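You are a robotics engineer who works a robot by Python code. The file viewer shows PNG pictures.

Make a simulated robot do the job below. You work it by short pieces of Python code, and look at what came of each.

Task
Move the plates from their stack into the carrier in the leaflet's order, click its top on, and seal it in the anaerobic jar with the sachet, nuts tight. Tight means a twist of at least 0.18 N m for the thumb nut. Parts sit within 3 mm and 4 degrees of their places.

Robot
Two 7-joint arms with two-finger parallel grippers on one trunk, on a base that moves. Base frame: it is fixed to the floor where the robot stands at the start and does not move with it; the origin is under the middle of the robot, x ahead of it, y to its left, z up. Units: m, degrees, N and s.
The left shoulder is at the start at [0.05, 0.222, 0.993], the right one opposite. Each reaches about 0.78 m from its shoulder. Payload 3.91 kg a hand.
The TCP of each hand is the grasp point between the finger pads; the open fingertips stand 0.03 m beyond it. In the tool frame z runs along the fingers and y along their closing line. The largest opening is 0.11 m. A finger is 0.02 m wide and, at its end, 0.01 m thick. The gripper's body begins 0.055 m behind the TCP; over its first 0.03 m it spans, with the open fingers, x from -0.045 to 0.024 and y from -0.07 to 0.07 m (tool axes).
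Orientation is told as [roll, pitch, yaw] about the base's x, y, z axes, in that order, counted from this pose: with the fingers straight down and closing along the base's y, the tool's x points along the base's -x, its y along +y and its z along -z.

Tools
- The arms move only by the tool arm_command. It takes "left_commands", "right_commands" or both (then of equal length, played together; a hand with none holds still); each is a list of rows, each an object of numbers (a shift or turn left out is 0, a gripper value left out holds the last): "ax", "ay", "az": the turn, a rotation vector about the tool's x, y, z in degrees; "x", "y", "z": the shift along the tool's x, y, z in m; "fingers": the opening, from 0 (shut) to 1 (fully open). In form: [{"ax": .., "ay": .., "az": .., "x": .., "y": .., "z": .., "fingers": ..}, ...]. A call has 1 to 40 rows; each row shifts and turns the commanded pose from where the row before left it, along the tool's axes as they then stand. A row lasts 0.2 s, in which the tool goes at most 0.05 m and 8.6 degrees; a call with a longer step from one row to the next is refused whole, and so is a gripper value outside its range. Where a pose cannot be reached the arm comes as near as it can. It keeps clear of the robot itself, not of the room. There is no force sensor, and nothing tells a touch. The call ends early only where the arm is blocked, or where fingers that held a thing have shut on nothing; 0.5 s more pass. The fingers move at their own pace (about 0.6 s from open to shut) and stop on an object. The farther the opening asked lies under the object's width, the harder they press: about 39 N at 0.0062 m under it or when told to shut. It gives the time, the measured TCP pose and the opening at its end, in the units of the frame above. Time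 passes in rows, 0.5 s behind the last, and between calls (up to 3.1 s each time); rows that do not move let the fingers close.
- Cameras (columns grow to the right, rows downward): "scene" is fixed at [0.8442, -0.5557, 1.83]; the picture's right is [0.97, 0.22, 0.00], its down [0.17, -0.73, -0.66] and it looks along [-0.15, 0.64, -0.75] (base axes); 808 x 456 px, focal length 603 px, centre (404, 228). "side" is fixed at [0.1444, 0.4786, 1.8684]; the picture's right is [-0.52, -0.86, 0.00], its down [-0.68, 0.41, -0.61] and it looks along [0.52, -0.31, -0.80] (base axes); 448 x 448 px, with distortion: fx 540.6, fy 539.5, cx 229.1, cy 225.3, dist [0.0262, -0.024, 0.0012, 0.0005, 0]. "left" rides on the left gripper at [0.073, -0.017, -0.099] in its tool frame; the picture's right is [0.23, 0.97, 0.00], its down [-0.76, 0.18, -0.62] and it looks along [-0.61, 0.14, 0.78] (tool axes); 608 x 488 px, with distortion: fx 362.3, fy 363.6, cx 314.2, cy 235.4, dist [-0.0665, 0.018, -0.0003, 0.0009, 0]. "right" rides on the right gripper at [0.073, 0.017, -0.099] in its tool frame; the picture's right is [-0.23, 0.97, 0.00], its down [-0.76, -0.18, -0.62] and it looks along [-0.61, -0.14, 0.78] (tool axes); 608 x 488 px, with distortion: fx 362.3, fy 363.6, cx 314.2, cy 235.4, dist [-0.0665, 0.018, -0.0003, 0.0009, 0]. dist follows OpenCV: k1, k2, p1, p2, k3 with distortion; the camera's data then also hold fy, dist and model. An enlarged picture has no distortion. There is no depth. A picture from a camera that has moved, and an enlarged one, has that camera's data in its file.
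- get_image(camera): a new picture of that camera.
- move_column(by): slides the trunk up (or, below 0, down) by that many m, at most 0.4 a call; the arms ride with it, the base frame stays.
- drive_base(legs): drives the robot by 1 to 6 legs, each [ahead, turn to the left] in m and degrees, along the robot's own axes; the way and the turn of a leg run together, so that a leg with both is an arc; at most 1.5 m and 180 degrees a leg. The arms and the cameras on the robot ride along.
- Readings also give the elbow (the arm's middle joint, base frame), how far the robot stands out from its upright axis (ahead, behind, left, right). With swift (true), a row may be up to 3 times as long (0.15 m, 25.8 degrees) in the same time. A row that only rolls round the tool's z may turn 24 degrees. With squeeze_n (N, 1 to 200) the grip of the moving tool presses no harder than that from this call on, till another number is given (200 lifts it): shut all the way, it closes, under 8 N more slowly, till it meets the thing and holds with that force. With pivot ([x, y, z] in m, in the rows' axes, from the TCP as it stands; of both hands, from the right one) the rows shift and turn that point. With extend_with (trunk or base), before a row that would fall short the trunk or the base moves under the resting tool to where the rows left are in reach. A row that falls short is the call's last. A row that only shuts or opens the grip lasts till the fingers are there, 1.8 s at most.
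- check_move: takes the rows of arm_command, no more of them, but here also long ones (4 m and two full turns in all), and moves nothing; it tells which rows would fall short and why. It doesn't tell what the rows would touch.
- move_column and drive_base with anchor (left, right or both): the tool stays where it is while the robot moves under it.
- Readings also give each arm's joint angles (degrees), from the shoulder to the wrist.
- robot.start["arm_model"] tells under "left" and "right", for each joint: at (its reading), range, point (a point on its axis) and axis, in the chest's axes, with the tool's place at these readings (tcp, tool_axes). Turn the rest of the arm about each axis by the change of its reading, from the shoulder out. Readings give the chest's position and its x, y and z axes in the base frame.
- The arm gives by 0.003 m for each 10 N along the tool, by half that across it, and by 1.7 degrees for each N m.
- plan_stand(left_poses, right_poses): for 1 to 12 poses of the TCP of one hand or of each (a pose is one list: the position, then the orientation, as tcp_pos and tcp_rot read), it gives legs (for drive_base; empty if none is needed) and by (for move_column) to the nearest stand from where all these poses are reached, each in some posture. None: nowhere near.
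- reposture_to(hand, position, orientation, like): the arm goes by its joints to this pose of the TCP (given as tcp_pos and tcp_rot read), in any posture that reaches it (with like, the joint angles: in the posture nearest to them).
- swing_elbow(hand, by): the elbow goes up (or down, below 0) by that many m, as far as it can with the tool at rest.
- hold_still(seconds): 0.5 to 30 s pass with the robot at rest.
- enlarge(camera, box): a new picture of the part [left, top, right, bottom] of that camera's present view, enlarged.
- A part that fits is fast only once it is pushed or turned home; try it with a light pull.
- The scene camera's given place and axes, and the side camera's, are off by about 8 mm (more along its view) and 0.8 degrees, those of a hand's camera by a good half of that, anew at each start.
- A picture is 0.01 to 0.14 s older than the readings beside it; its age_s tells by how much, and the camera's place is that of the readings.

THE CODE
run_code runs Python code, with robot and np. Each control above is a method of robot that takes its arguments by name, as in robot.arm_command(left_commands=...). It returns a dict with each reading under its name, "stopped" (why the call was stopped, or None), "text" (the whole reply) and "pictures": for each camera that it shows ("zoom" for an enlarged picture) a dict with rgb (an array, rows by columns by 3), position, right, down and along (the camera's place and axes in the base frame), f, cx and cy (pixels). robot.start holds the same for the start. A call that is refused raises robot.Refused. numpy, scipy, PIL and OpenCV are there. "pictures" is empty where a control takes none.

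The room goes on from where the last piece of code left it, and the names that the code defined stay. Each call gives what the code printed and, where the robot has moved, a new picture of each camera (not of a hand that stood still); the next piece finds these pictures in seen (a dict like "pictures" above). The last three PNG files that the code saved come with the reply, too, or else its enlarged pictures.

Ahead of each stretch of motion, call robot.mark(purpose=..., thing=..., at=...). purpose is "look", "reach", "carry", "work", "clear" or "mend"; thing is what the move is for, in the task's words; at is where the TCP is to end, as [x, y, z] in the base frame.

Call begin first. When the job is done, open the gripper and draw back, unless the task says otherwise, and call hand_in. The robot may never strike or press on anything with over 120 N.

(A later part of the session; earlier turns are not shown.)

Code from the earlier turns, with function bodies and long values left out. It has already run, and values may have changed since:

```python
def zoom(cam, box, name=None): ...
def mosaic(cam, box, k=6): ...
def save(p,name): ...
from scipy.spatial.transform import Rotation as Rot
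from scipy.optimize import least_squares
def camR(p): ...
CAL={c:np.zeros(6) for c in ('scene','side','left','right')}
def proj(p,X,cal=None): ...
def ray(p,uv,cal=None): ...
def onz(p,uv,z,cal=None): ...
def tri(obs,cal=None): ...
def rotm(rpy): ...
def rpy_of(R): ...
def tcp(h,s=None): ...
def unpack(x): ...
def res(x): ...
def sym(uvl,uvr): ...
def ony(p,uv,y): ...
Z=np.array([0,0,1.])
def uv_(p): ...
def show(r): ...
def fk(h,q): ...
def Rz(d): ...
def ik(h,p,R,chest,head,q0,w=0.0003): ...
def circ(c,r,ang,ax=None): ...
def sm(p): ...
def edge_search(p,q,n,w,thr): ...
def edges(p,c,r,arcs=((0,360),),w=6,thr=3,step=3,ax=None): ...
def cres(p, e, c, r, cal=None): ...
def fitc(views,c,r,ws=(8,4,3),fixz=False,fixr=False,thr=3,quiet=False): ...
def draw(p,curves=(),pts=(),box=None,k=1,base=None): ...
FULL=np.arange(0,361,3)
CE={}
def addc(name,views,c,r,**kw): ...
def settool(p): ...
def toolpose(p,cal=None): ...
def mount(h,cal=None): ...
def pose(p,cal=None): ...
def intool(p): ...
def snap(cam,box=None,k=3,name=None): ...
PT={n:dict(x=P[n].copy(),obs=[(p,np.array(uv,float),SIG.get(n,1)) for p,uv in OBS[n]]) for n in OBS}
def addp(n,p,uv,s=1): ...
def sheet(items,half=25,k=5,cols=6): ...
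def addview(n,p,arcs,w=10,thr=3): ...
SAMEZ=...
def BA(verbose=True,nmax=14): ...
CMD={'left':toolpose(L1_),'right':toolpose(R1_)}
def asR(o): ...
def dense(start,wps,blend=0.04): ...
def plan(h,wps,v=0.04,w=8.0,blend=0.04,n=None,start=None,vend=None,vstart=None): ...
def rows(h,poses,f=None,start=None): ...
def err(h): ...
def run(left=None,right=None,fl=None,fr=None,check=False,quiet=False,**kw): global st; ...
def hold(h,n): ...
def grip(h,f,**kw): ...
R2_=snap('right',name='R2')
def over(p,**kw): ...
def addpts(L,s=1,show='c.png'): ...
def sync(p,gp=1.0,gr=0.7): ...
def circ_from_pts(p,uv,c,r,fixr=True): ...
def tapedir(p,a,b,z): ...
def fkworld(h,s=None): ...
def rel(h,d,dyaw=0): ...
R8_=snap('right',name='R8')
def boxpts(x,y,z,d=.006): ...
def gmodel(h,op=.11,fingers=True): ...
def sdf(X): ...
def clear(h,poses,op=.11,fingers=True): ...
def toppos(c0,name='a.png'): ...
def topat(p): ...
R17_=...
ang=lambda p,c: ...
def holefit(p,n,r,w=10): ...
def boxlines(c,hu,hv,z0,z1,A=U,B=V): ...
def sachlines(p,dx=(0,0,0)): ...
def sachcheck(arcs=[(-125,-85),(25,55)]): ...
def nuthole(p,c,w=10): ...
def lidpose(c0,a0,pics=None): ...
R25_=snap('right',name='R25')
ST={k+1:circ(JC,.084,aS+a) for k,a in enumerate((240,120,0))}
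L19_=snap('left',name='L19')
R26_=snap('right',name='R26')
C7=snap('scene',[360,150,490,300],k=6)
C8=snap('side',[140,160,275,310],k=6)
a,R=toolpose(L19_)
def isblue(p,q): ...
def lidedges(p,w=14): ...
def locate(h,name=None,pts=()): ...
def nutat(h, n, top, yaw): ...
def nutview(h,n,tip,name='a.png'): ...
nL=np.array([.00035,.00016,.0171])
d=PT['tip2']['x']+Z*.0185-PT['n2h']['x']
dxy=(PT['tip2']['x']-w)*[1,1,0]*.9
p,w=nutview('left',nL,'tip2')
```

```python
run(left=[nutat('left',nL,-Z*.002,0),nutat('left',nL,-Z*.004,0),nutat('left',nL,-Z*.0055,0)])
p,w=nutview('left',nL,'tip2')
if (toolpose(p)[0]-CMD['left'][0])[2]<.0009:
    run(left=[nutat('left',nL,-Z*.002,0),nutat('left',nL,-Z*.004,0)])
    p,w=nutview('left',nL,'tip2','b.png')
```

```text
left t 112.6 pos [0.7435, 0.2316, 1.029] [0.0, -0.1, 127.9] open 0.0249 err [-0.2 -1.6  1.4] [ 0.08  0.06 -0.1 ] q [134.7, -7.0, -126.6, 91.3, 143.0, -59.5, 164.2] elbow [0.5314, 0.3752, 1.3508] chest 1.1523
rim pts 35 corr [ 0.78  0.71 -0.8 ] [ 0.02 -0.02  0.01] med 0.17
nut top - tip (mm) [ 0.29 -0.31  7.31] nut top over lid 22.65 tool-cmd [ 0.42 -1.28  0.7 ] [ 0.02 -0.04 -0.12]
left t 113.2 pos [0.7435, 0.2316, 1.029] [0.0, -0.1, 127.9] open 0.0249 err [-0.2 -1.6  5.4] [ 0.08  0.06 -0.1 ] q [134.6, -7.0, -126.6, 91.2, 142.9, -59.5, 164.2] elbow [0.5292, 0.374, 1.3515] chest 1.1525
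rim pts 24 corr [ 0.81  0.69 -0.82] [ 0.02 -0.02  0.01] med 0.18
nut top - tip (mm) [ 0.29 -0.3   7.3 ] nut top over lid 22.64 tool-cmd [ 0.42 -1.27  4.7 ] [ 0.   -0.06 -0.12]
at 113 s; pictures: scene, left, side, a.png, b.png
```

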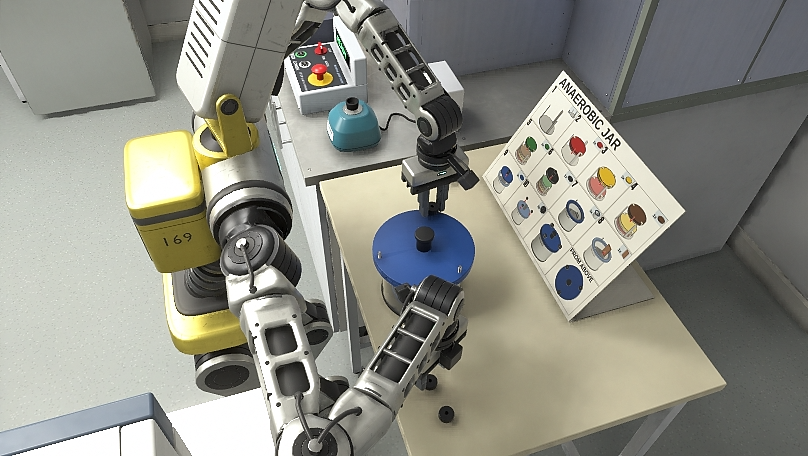

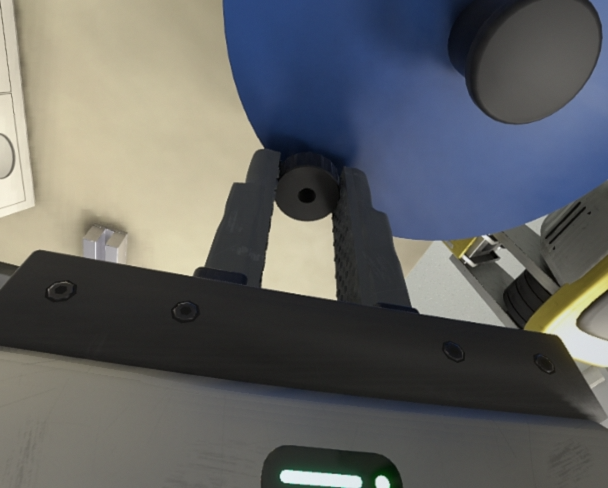

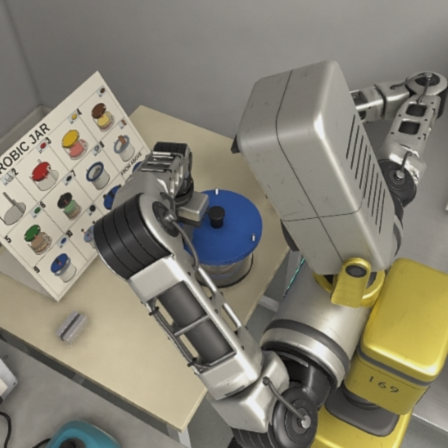

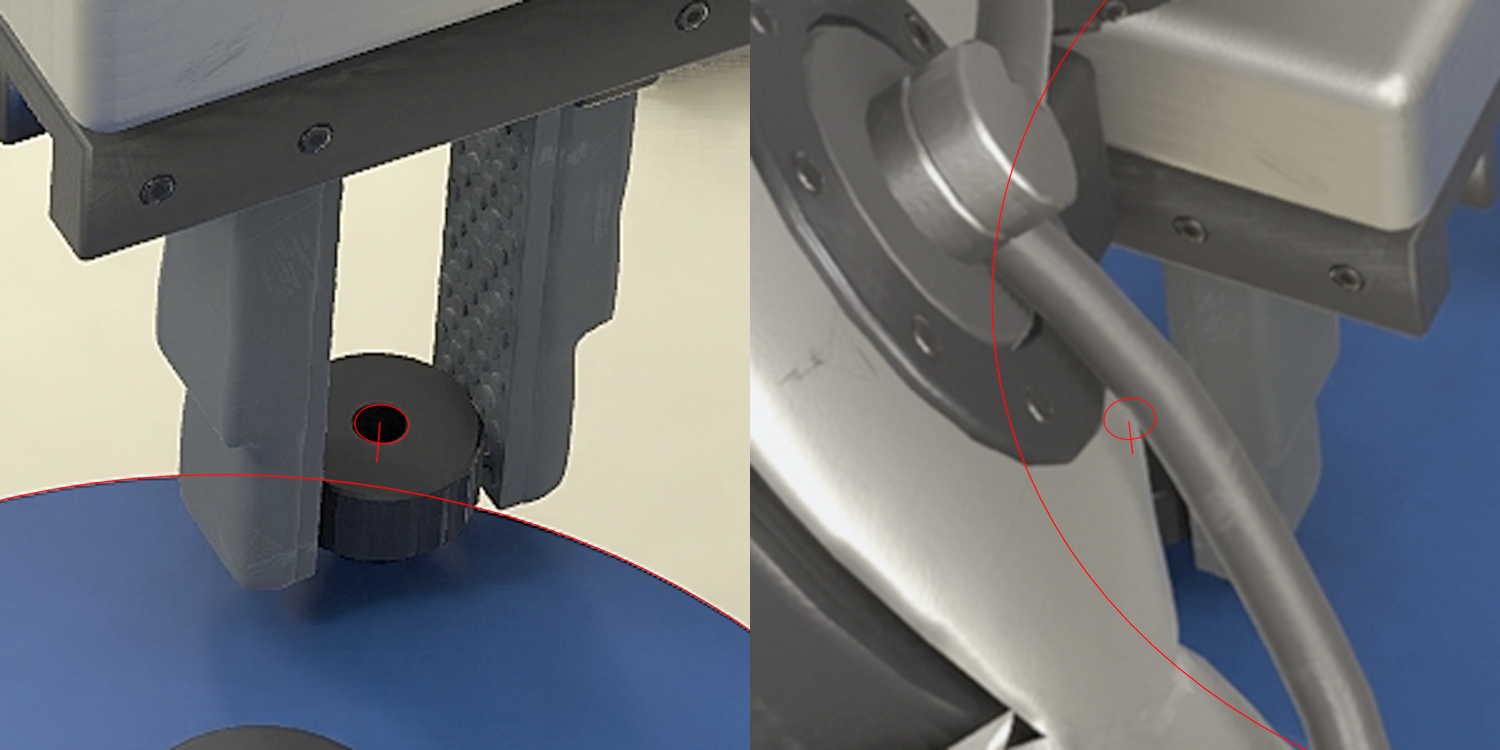

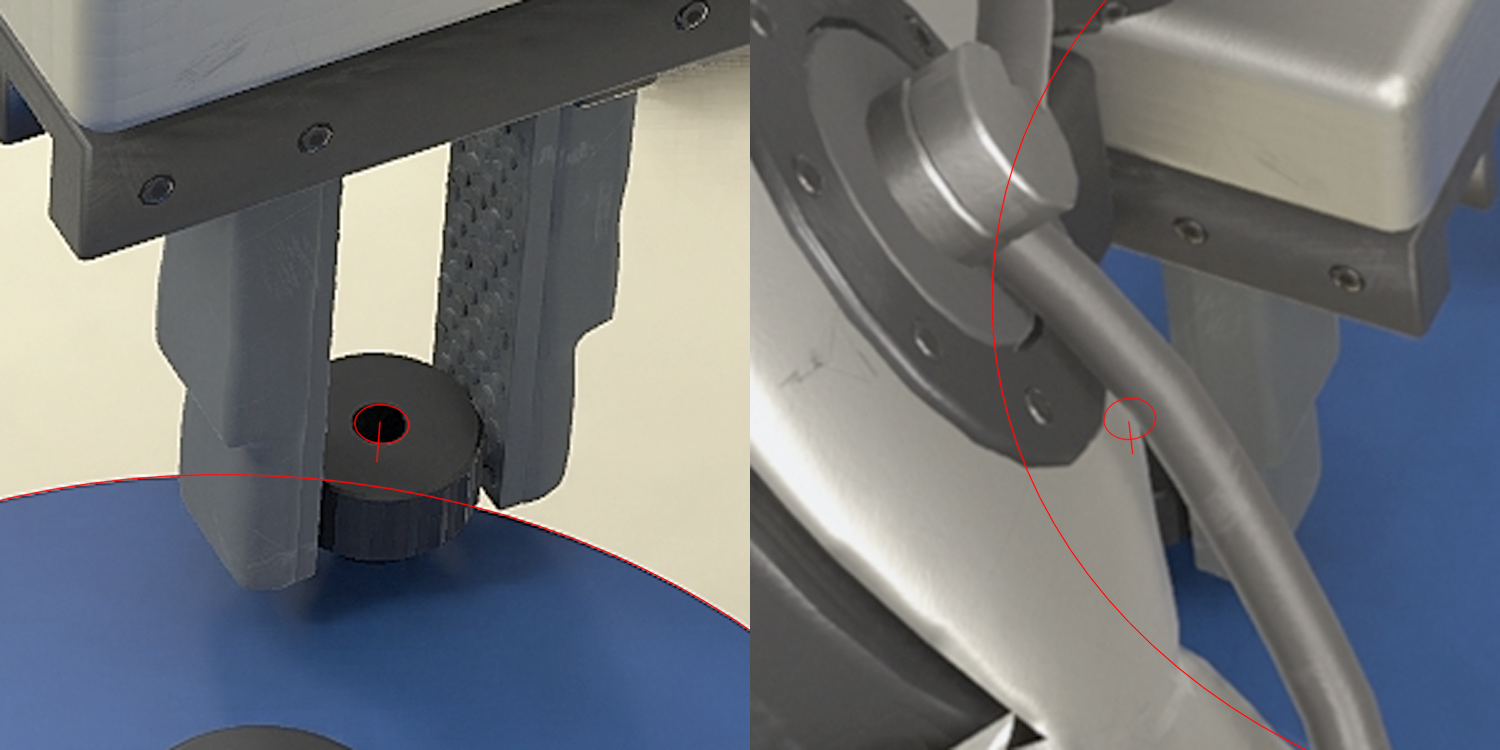

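```python
robot.mark(purpose='work',thing='thumb nut',at=[float(ST[2][0]),float(ST[2][1]),1.023])
STEP=[15.0]
def turn(h,n,deg,dz=0,dxy=(0,0),step=None,**kw):
    for s in (step or STEP[0],8.5):
        N=int(np.ceil(abs(deg)/s))
        ps=[nutat(h,n,np.array([dxy[0],dxy[1],dz])*(i+1)/N,-deg*(i+1)/N) for i in range(N)]
        try: return run(**{h:ps},**kw)
        except robot.Refused as e: print('refused',e); STEP[0]=8.5
def jarpos():
    A=snap('scene',[360,195,490,325],k=6); x=CE['lidJ']['x']; e=lidedges(A,w=16)
    B=snap('side',[165,180,275,295],k=6); e2=lidedges(B,w=16)
    s=least_squares(lambda y:np.concatenate([cres(P_,e_,[y[0],y[1],x[2]],x[3]) for P_,e_ in((A,e),(B,e2)) if len(e_)]+[(y-x[:2])/.01]),x[:2],x_scale=.001,loss='soft_l1')
    print('lid moved mm',np.round((s.x-x[:2])*1000,2),len(e),len(e2)); return s.x
turn('left',nL,90,dz=.0005)
p,w=nutview('left',nL,'tip2'); jarpos()
```

```text
left t 114.9 pos [0.7437, 0.2329, 1.028] [0.0, -0.2, 38.3] open 0.0249 err [-0.5  0.   3.9] [ 0.12 -0.16  0.3 ] q [122.8, -0.3, -113.3, 91.0, 124.6, -69.9, 85.6] elbow [0.5453, 0.421, 1.3071] chest 1.1513
rim pts 46 corr [ 1.25 -0.46 -0.33] [ 0.   -0.01  0.01] med 0.14
nut top - tip (mm) [ 0.06 -0.25  6.94] nut top over lid 22.28 tool-cmd [ 0.18 -1.24  3.83] [ 0.07 -0.1   0.32]
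lid moved mm [0. 0.] 82 38
at 115 s; pictures: scene, left, side, a.png
```

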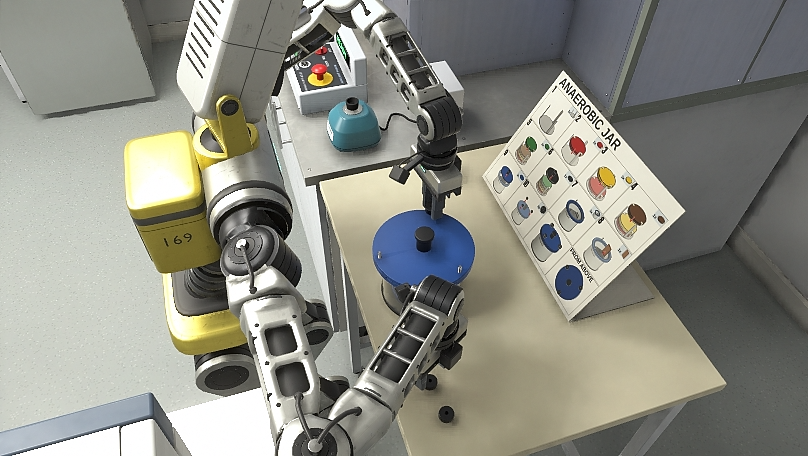

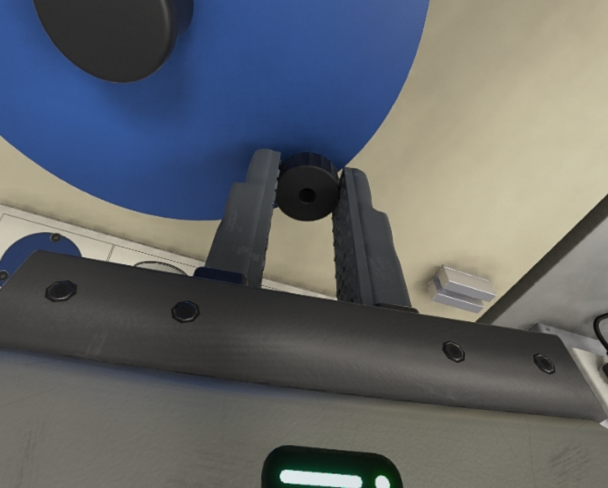

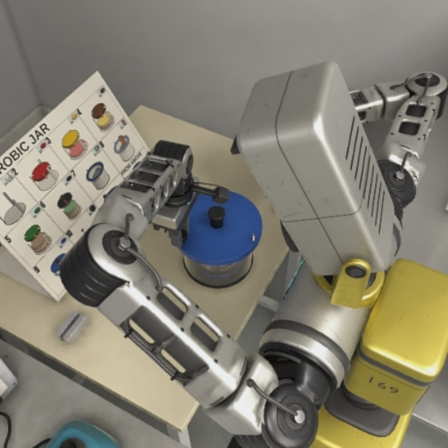

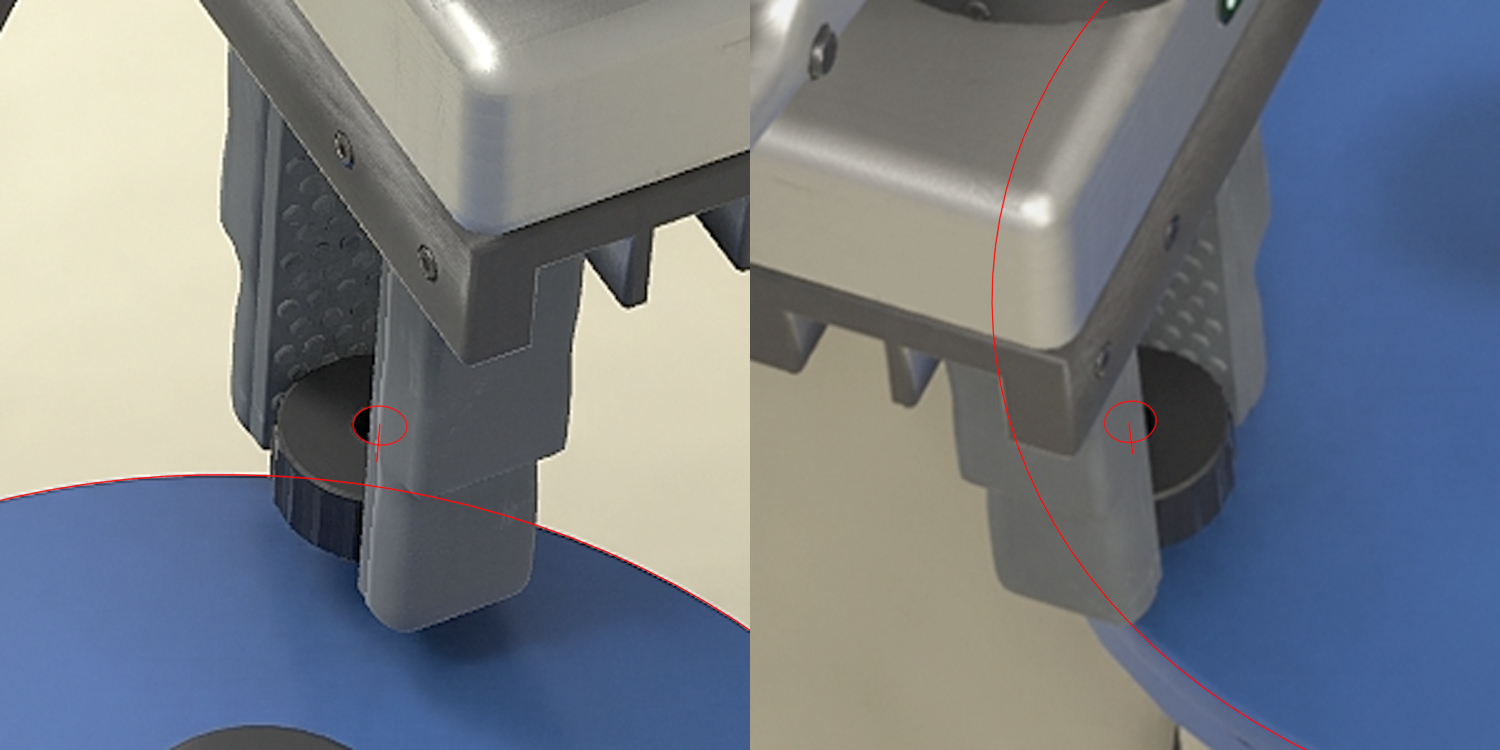

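```python
import inspect
robot.mark(purpose='work',thing='thumb nut',at=[float(x) for x in CMD['left'][0]])
turn('left',nL,120,dz=0)
p,w=nutview('left',nL,'tip2'); jarpos()
```

```text
left t 116.9 pos [0.7441, 0.2313, 1.0277] [0.2, -0.1, -81.6] open 0.0249 err [ 0.4 -1.1  3.6] [-0.07 -0.21  0.4 ] q [109.9, 3.7, -99.3, 91.4, 109.9, -81.7, -27.8] elbow [0.5609, 0.4507, 1.2512] chest 1.1519
rim pts 22 corr [-0.04  0.25  0.21] [-0.  0. -0.] med 0.16
nut top - tip (mm) [-0.23  0.01  6.73] nut top over lid 22.07 tool-cmd [-0.15 -0.94  3.62] [-0.06 -0.21  0.4 ]
lid moved mm [-0.01 -0.01] 77 53
at 117 s; pictures: scene, left, side, a.png
```

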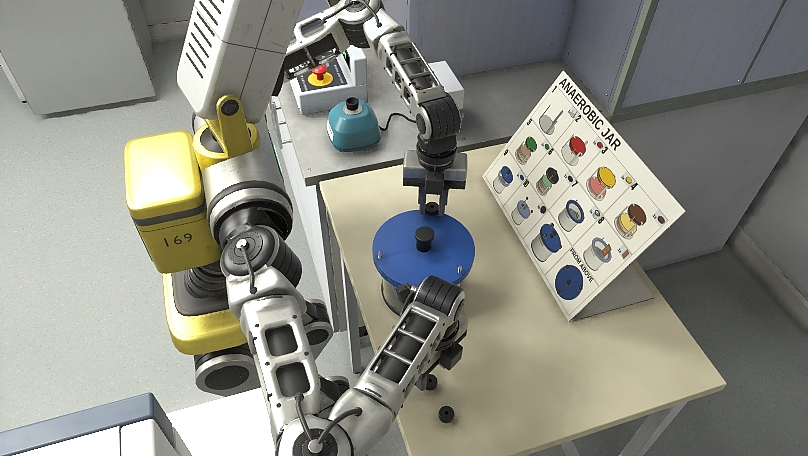

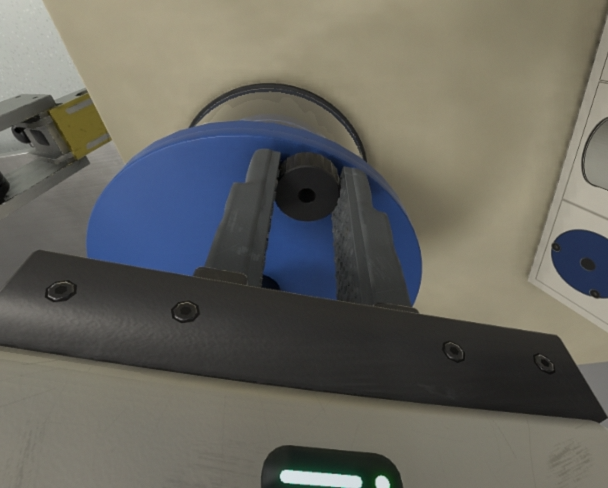

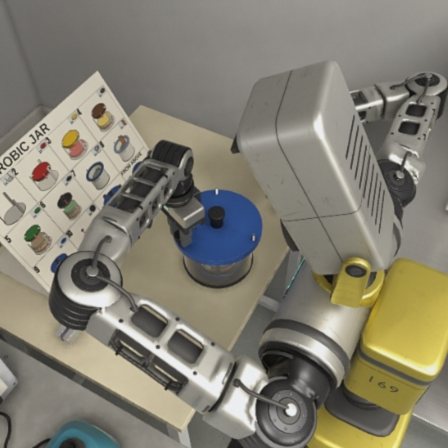

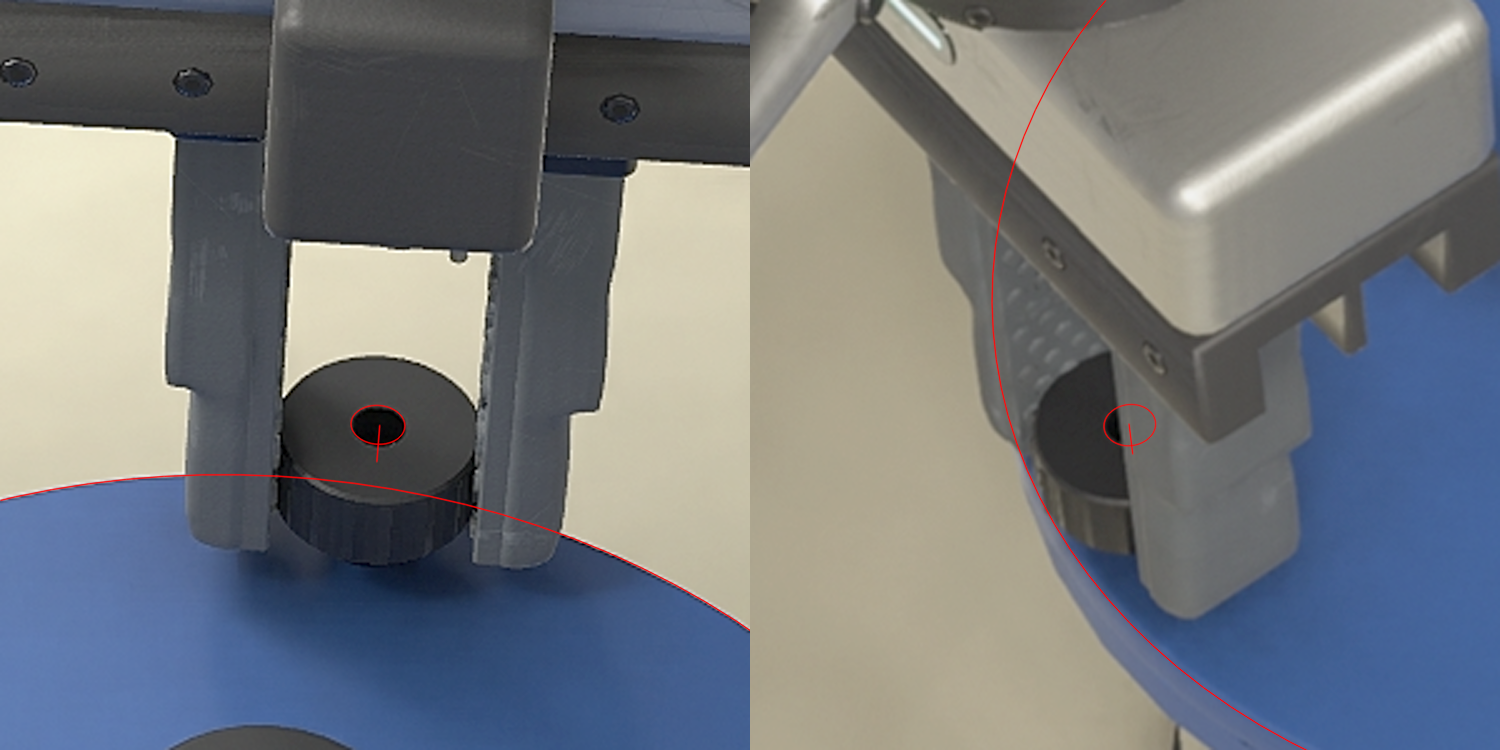

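```python
K0=snap('left',[262,140,352,230],k=6)
ref=dict(robot.start['pictures']['scene'],cam='scene')
ims=[]
for X in (PT['nutB']['x'],PT['tip1']['x'],PT['tip3']['x']):
    q=proj(ref,X); Q=snap('scene',[int(q[0])-15,int(q[1])-12,int(q[0])+15,int(q[1])+18],k=6)
    ims.append(draw(Q,[np.array([X,X-Z*.0153])],k=3))
print([i.shape for i in ims],K0['rgb'].shape)
im=np.hstack(ims); save((255*(im/255.)**.6).astype(np.uint8),'a.png')
import cv2
save((255*(cv2.resize(K0['rgb'],None,fx=1.6,fy=1.6,interpolation=cv2.INTER_CUBIC)/255.)**.55).astype(np.uint8),'b.png')
```

```text
[(540, 540, 3), (540, 540, 3), (540, 540, 3)] (540, 540, 3)
at 117 s; pictures: a.png, b.png
```

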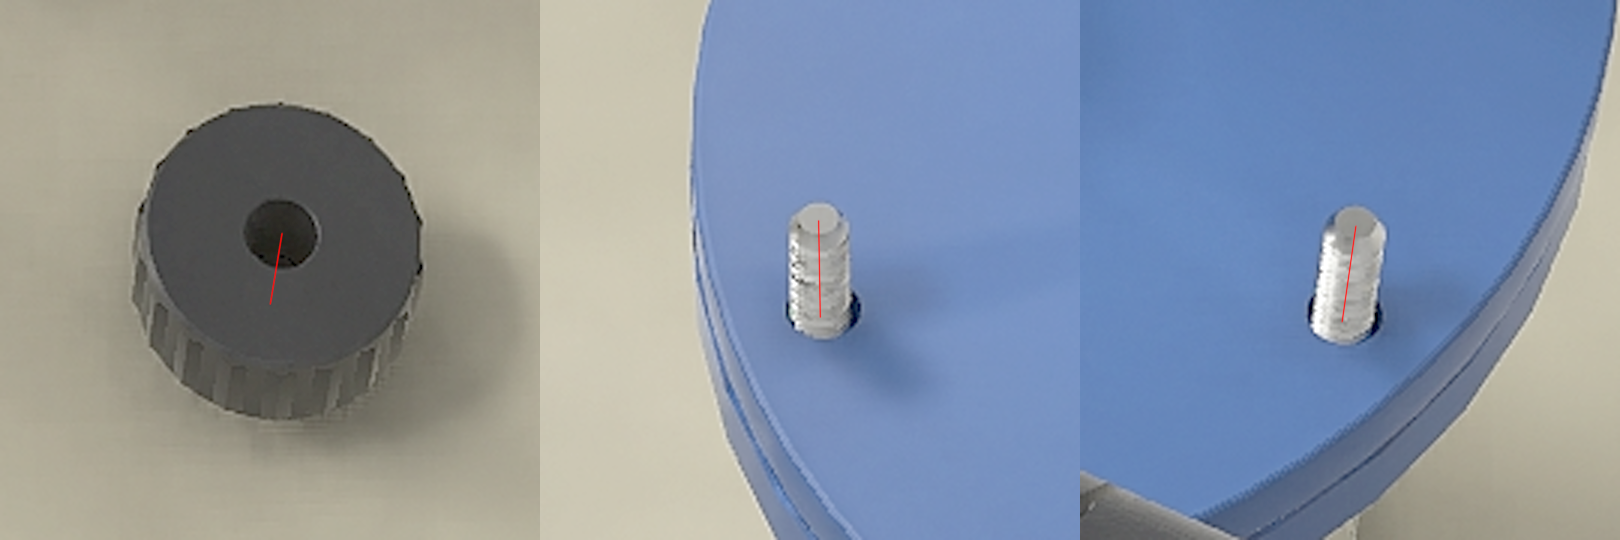

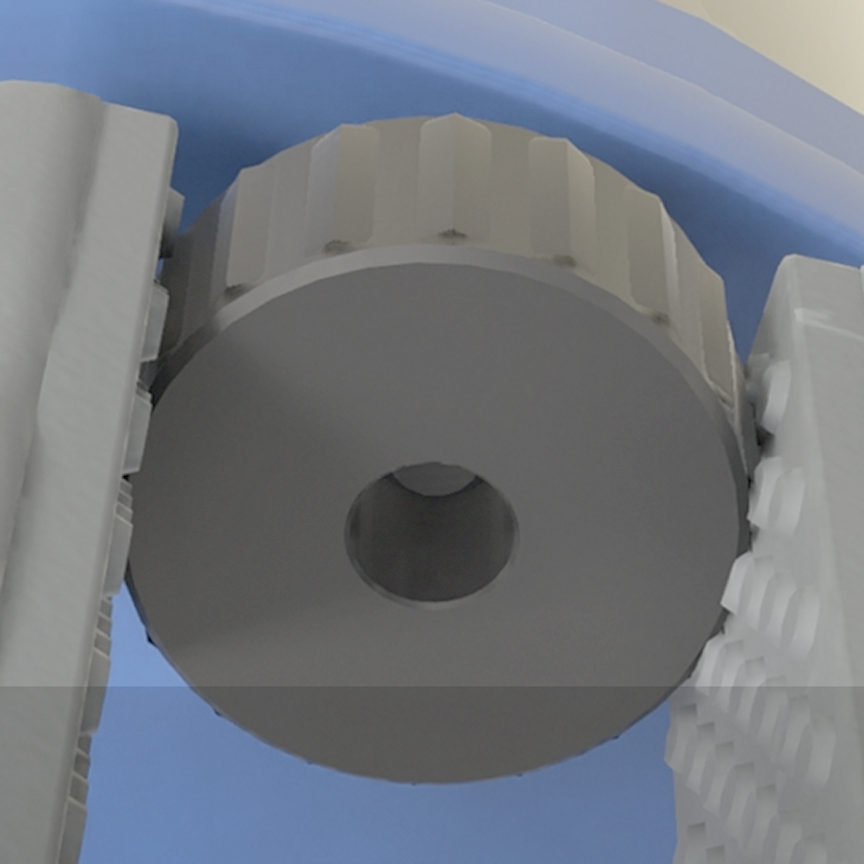

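```python
def knurl(h='left',name='b.png'):
    K=snap(h,[262,140,352,230] if h=='left' else KBOX,k=6)
    save((255*(cv2.resize(K['rgb'],None,fx=1.6,fy=1.6,interpolation=cv2.INTER_CUBIC)/255.)**.55).astype(np.uint8),name); return K
turn('left',nL,75,dz=0,dxy=(0,-0.0004),squeeze_n=22)
p,w=nutview('left',nL,'tip2'); jarpos(); K1=knurl()
```

```text
left t 118.3 pos [0.7428, 0.23, 1.0275] [0.1, -0.1, -156.7] open 0.0249 err [-0.6 -2.4  3.4] [-0.13  0.05  0.3 ] q [104.2, 4.3, -93.2, 91.3, 104.2, -87.5, -101.3] elbow [0.5659, 0.4599, 1.2231] chest 1.1517
rim pts 0 corr [0. 0. 0.] [0. 0. 0.] med None
nut top - tip (mm) [-0.52 -1.27  7.09] nut top over lid 22.43 tool-cmd [-0.38 -1.81  3.98] [-0.12 -0.02  0.25]
lid moved mm [-0.01 -0.01] 84 51
at 118 s; pictures: scene, left, side, a.png, b.png
```

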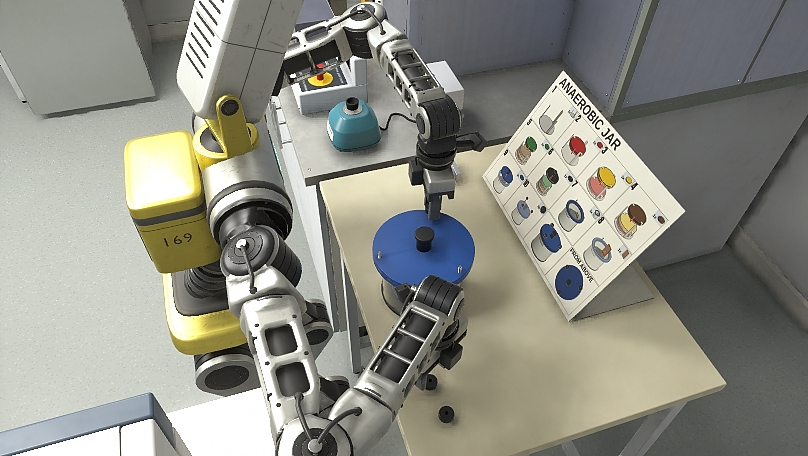

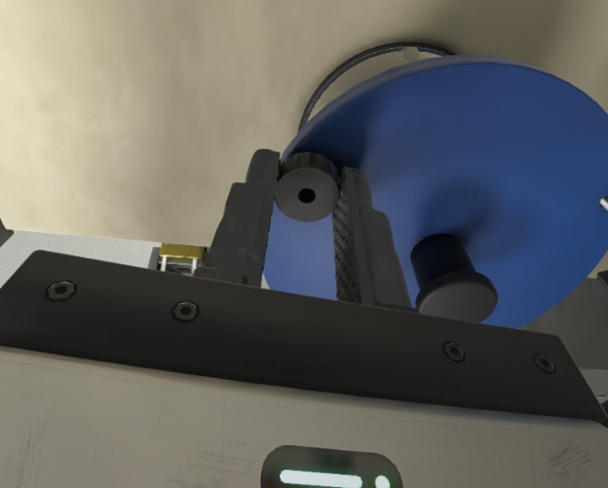

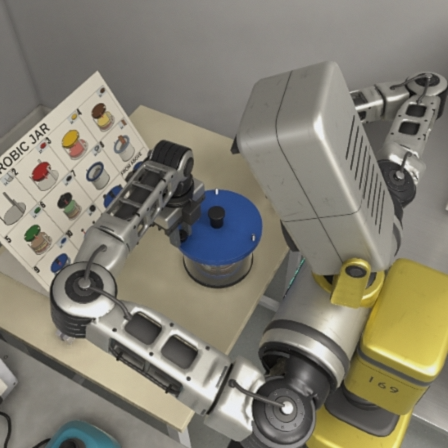

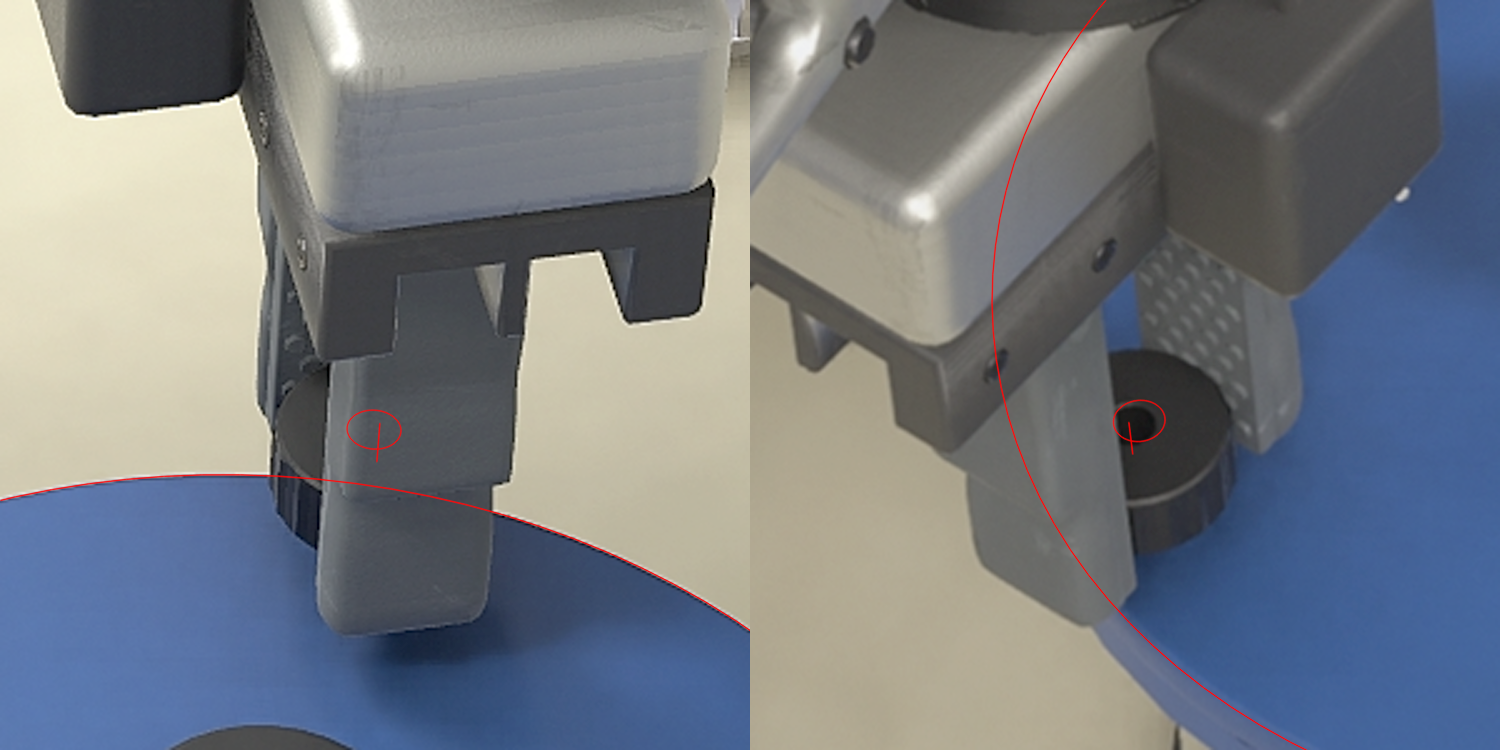

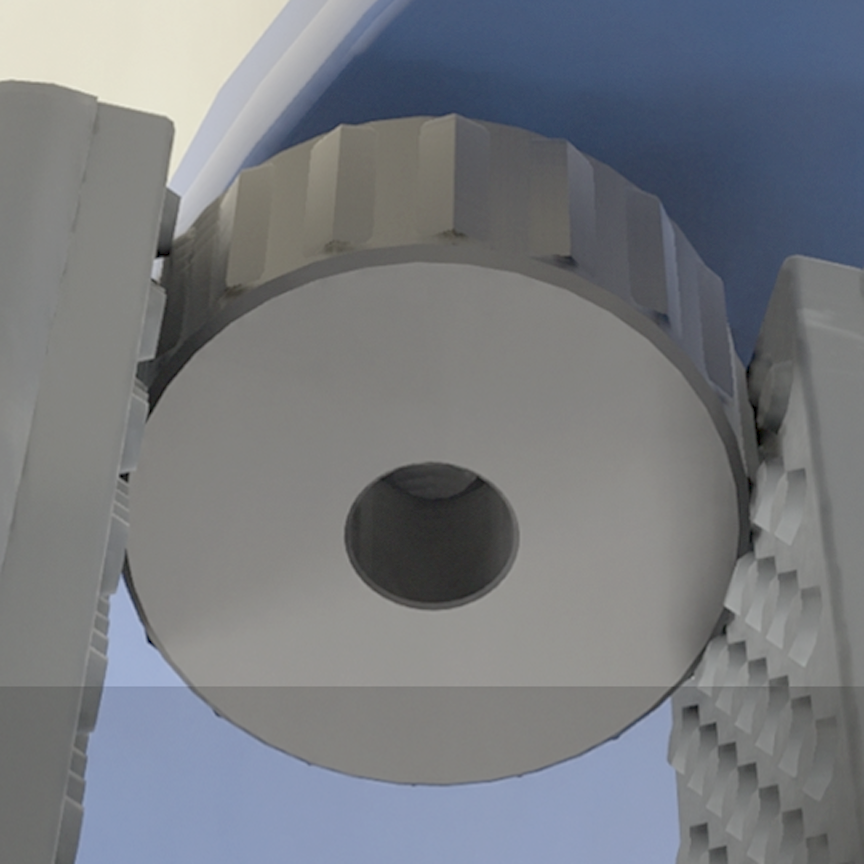

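```python
turn('left',nL,66,dz=0)
p,w=nutview('left',nL,'tip2'); jarpos(); K2=knurl()
```

```text
left t 119.7 pos [0.7436, 0.2322, 1.027] [-0.1, 0.6, 137.4] open 0.0249 err [-0.  -0.6  2.9] [-0.33 -0.51  0.4 ] q [101.4, 4.7, -90.2, 91.8, 101.2, -90.0, -166.2] elbow [0.5676, 0.4629, 1.2083] chest 1.1523
rim pts 17 corr [ 0.57  0.41 -0.24] [ 0.01 -0.01  0.01] med 0.19
nut top - tip (mm) [ 0.35 -0.16  6.11] nut top over lid 21.46 tool-cmd [ 0.35 -0.64  3.  ] [-0.31 -0.48  0.39]
lid moved mm [-0.02 -0.02] 80 49
at 120 s; pictures: scene, left, side, a.png, b.png
```

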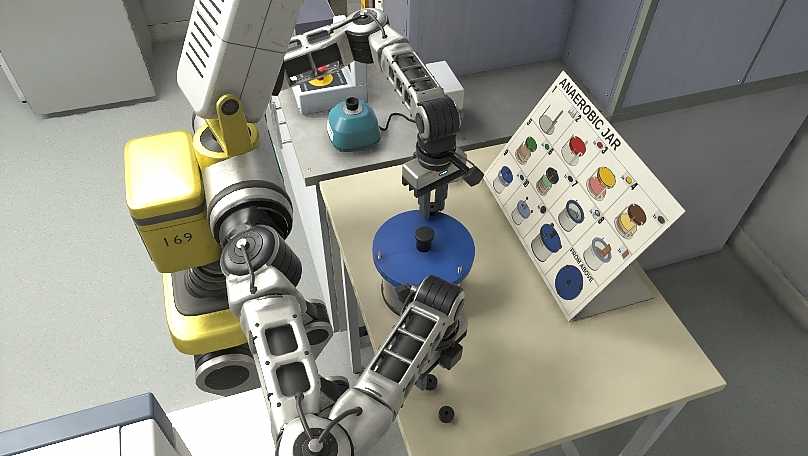

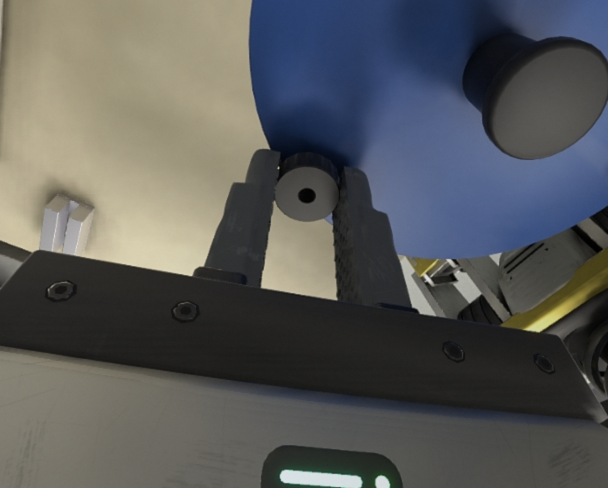

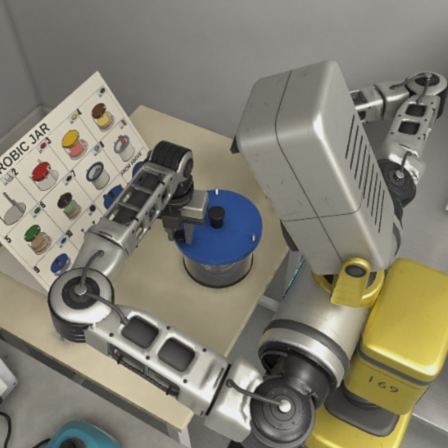

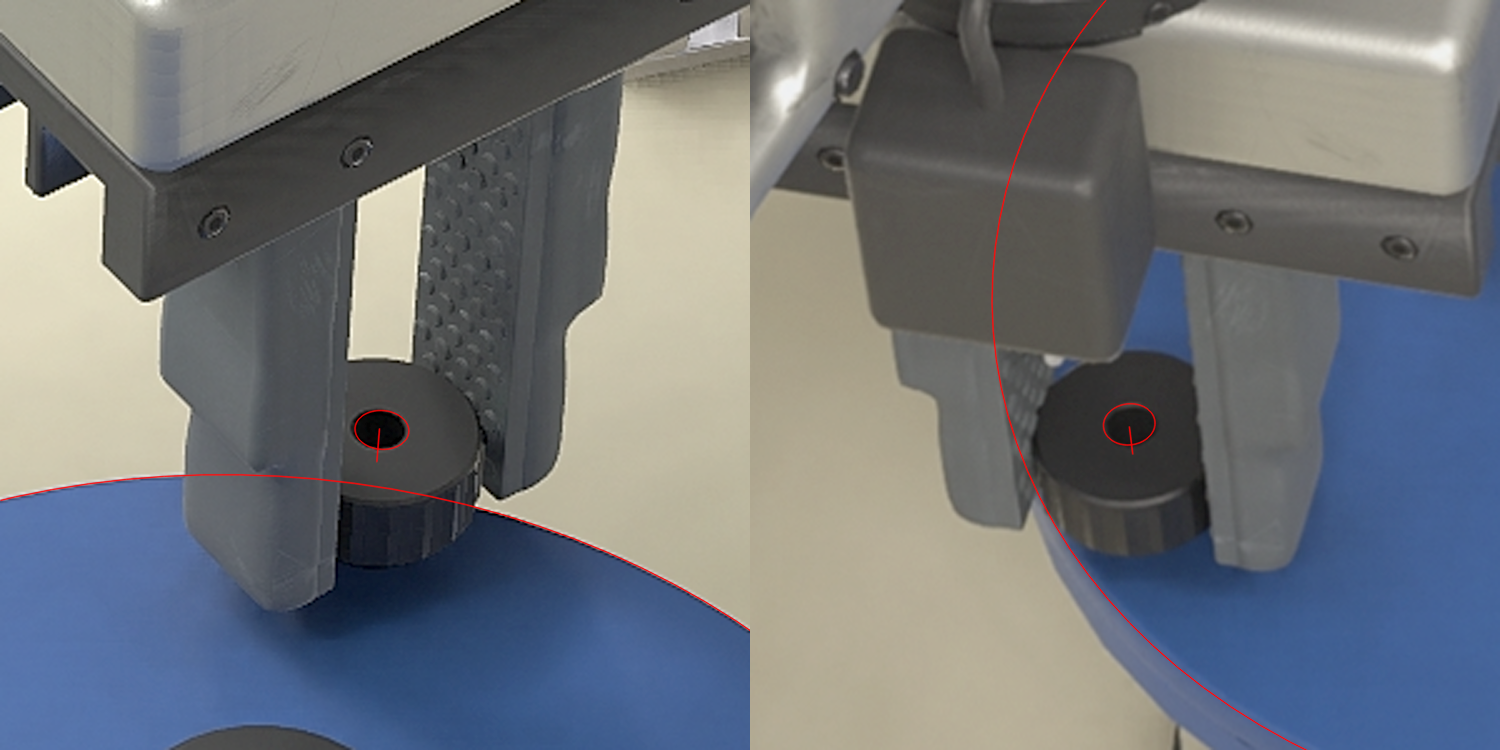

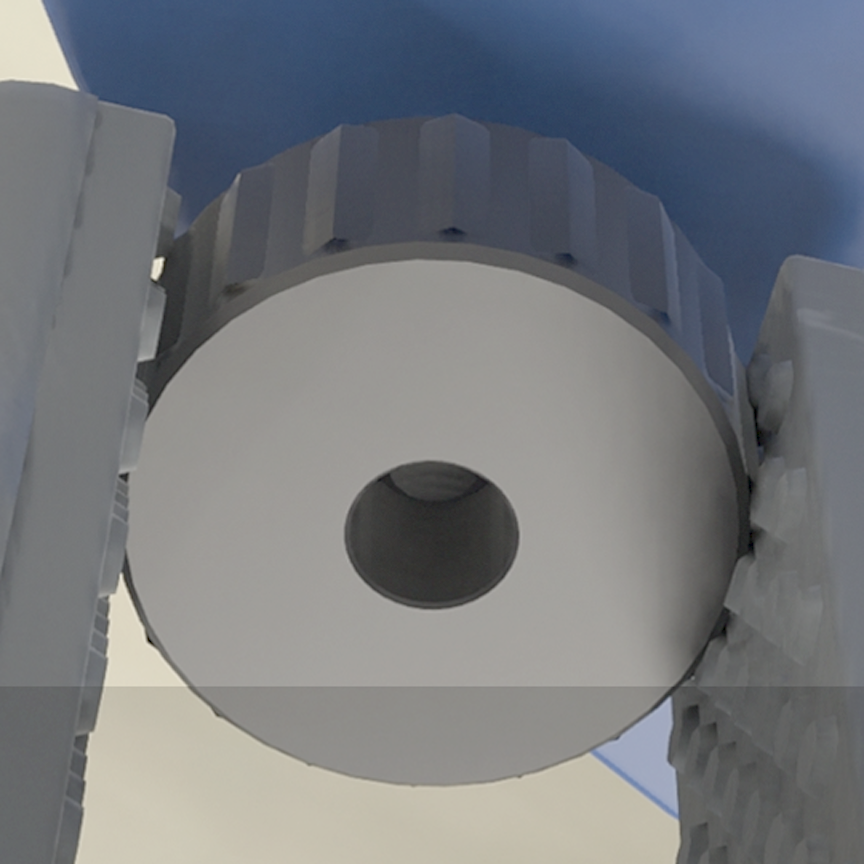

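```python
def rollposes(h,degCW,d=(0,0,0),start=None,step=22.):
    p,R=start or CMD[h]; N=int(np.ceil(abs(degCW)/step))+1
    wts=np.ones(N); wts[0]=wts[-1]=.5
    f=np.cumsum(wts)/wts.sum()
    return [(p+np.array(d)*a,R@Rot.from_rotvec([0,0,np.radians(degCW*a)]).as_matrix()) for a in f]
up=rel('left',[0,-0.0005,0.0026])
ps=[up,up]+rollposes('left',-345,start=up)
print(rows('left',ps,{1:.32})[:5])
run(left=ps,fl={1:.32},check=True)
```

```text
[{'x': 0.00034099918003124944, 'y': 0.00036567685080958587, 'z': -0.0025999999999999357, 'ax': 0.0, 'ay': 0.0, 'az': 0.0}, {'x': 0.0, 'y': 0.0, 'z': 0.0, 'ax': 0.0, 'ay': 0.0, 'az': 0.0, 'fingers': 0.32}, {'x': 0.0, 'y': 0.0, 'z': 0.0, 'ax': 0.0, 'ay': 0.0, 'az': -10.78125}, {'x': 0.0, 'y': 0.0, 'z': 0.0, 'ax': 0.0, 'ay': 0.0, 'az': -21.5625}, {'x': 0.0, 'y': 0.0, 'z': 0.0, 'ax': 0.0, 'ay': 0.0, 'az': -21.56250000000001}]
19 rows: every row is in reach
at 120 s; pictures: scene, side
```

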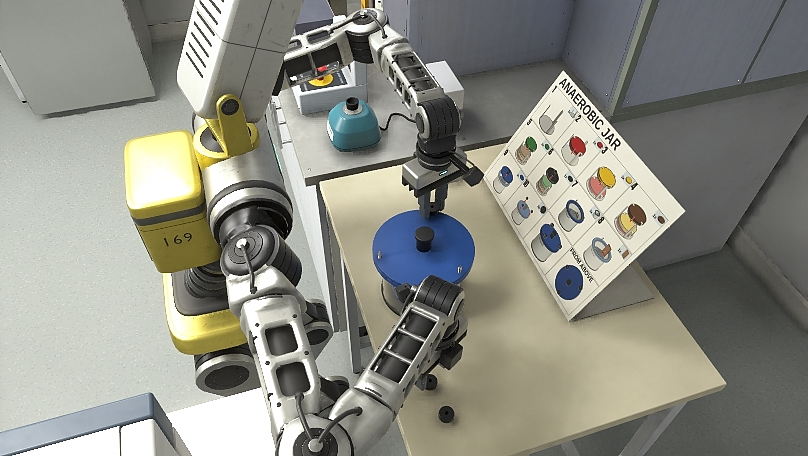

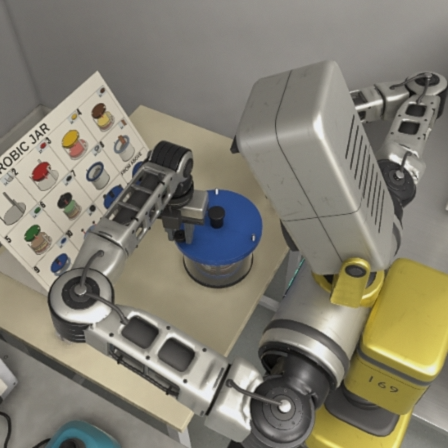

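```python
ps=[up,up]+rollposes('left',-335,start=up)
run(left=ps,fl={1:.345})
def nutin(h,n0=(0,0,.0171),name='b.png'):
    # nut top centre in the tool frame from hole and outer top edge
    K=knurl(h,name); Kt=intool(K)
    y,E=fitc([(Kt,[(0,360)])],list(n0),.0034,ws=(30,10,5),fixz=True,thr=1,quiet=True)
    print('hole',np.round(y*1000,2),len(E[0])); return K,y
for K in (K0,K1,K2):
    y,E=fitc([(intool(K),[(0,360)])],list(nL),.0034,ws=(10,6,5),fixz=True,thr=1,quiet=True); print(np.round(y*1000,3),len(E[0]))
K3,y=nutin('left')
p=locate('left'); a,R=toolpose(p); print(np.round((a-CMD['left'][0])*1000,2), np.round(R.T@(PT['tip2']['x']-a)*1000,2))
```

```text
left t 124.2 pos [0.7428, 0.2311, 1.0276] [0.0, 0.0, 111.9] open 0.0379 err [-0.8 -1.2  0.9] [ 0.   0.  -0.1] q [132.9, -5.6, -124.2, 91.6, 139.4, -60.8, 150.9] elbow [0.5309, 0.3825, 1.3445] chest 1.1518
[ 0.249  0.172 17.1    3.404] 120
[ 0.06   0.267 17.1    3.564] 120
[ 0.112  0.252 17.1    3.576] 120
hole [-0.3  -0.93 17.1   3.55] 120
rim pts 28 corr [0.58 0.94 0.08] [ 0.01 -0.01  0.01] med 0.23
[-0.11 -1.29  0.85] [-0.7  -0.66 23.66]
at 124 s; pictures: scene, left, side, b.png
```

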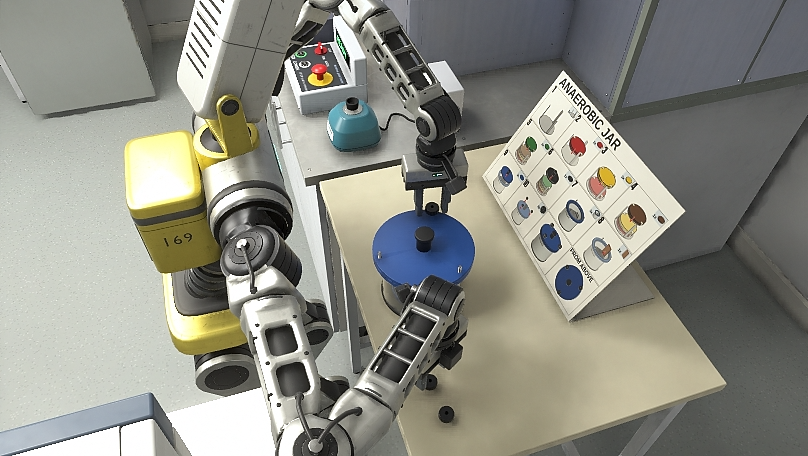

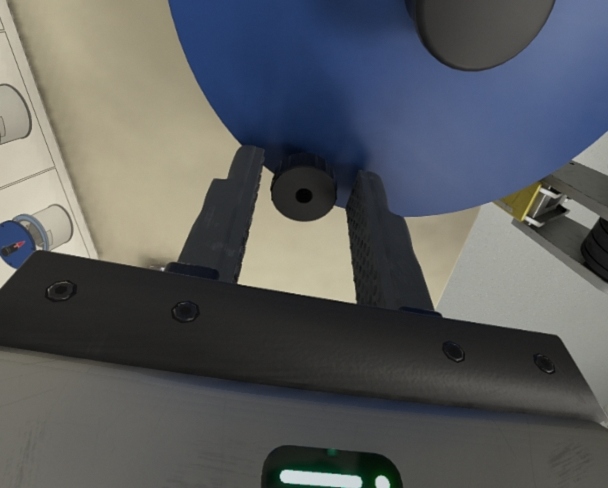

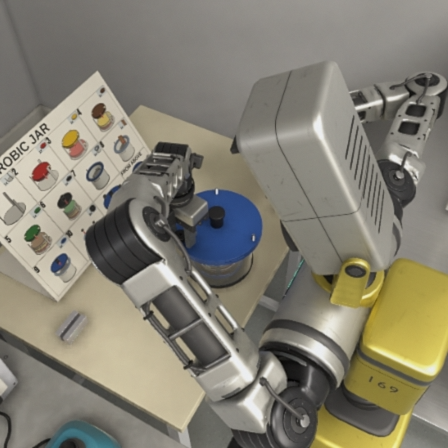

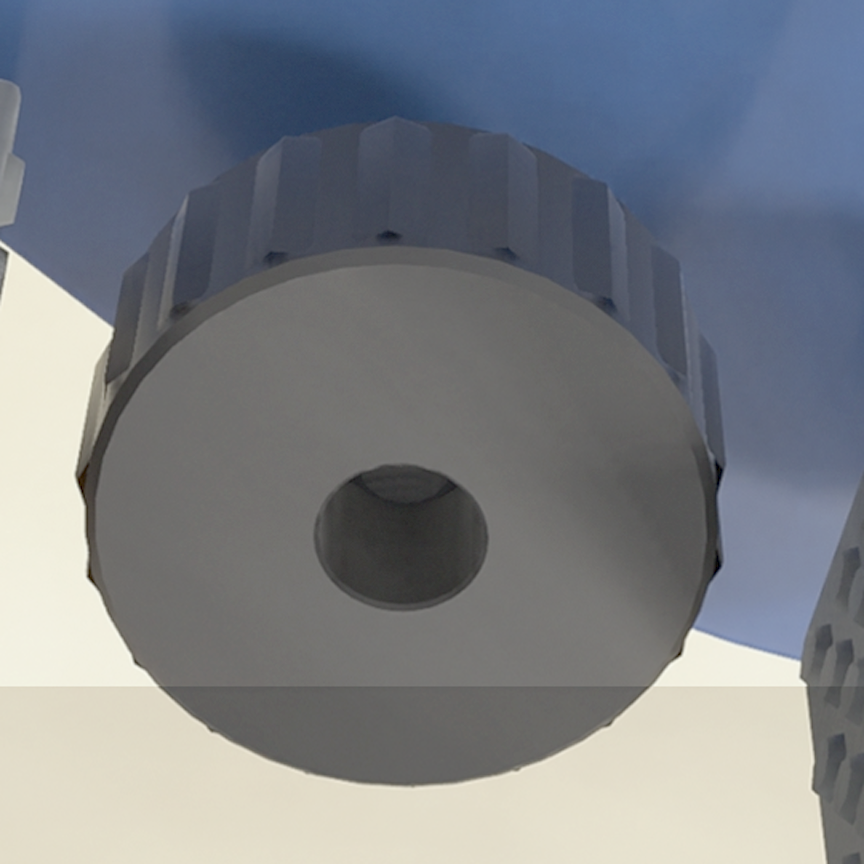

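```python
from scipy.ndimage import map_coordinates, gaussian_filter1d, gaussian_filter
def unwrap(K,c,r=.0129,zs=np.arange(0,.013,.0001),th=np.arange(-70,50,.25)):
    Kt=intool(K); g=K['rgb'].astype(float).mean(2)
    if K['cam']=='right': th=-th[::-1]
    T,Zs=np.meshgrid(np.radians(th),zs)
    P=np.stack([c[0]+r*np.cos(T),c[1]+r*np.sin(T),c[2]+Zs],-1).reshape(-1,3)
    q=proj(Kt,P); return th,map_coordinates(g,[q[:,1],q[:,0]],order=1).reshape(T.shape)
def phase(K,c=None):
    if c is None: c=fitc([(intool(K),[(0,360)])],[0,0,.0171],.0035,ws=(30,10,5),fixz=True,thr=1,quiet=True)[0]
    th,Uw=unwrap(K,c); L=np.log(Uw+3)
    best=None
    for i in range(6,24):
        s=L[i]-.5*(L[i-4]+L[i+4]); s=s-gaussian_filter1d(s,40); w=np.hanning(len(s))
        H=sum((-s*w*np.exp(1j*k*18*np.radians(th))).sum()*np.exp(-1j*k*18*np.radians(np.arange(0,20,.1))) for k in (1,2,3,4)).real
        if best is None or H.max()>best[0]: best=(H.max(),H.argmax()*.1,i)
    return round(best[1],1),round(best[0],1),best[2],Uw
out=[]
for K in (K0,K1,K2,K3):
    ph=phase(K); print(ph[:3]); u=ph[3]; out.append(np.clip(u/u.max()*255,0,255).astype(np.uint8))
save(cv2.resize(np.vstack(out),None,fx=2,fy=1.5),'a.png')
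```

```text
(np.float64(11.1), np.float64(25.2), 13)
(np.float64(10.9), np.float64(25.0), 17)
(np.float64(10.7), np.float64(41.0), 18)
(np.float64(5.4), np.float64(45.6), 17)
at 124 s; pictures: a.png
```

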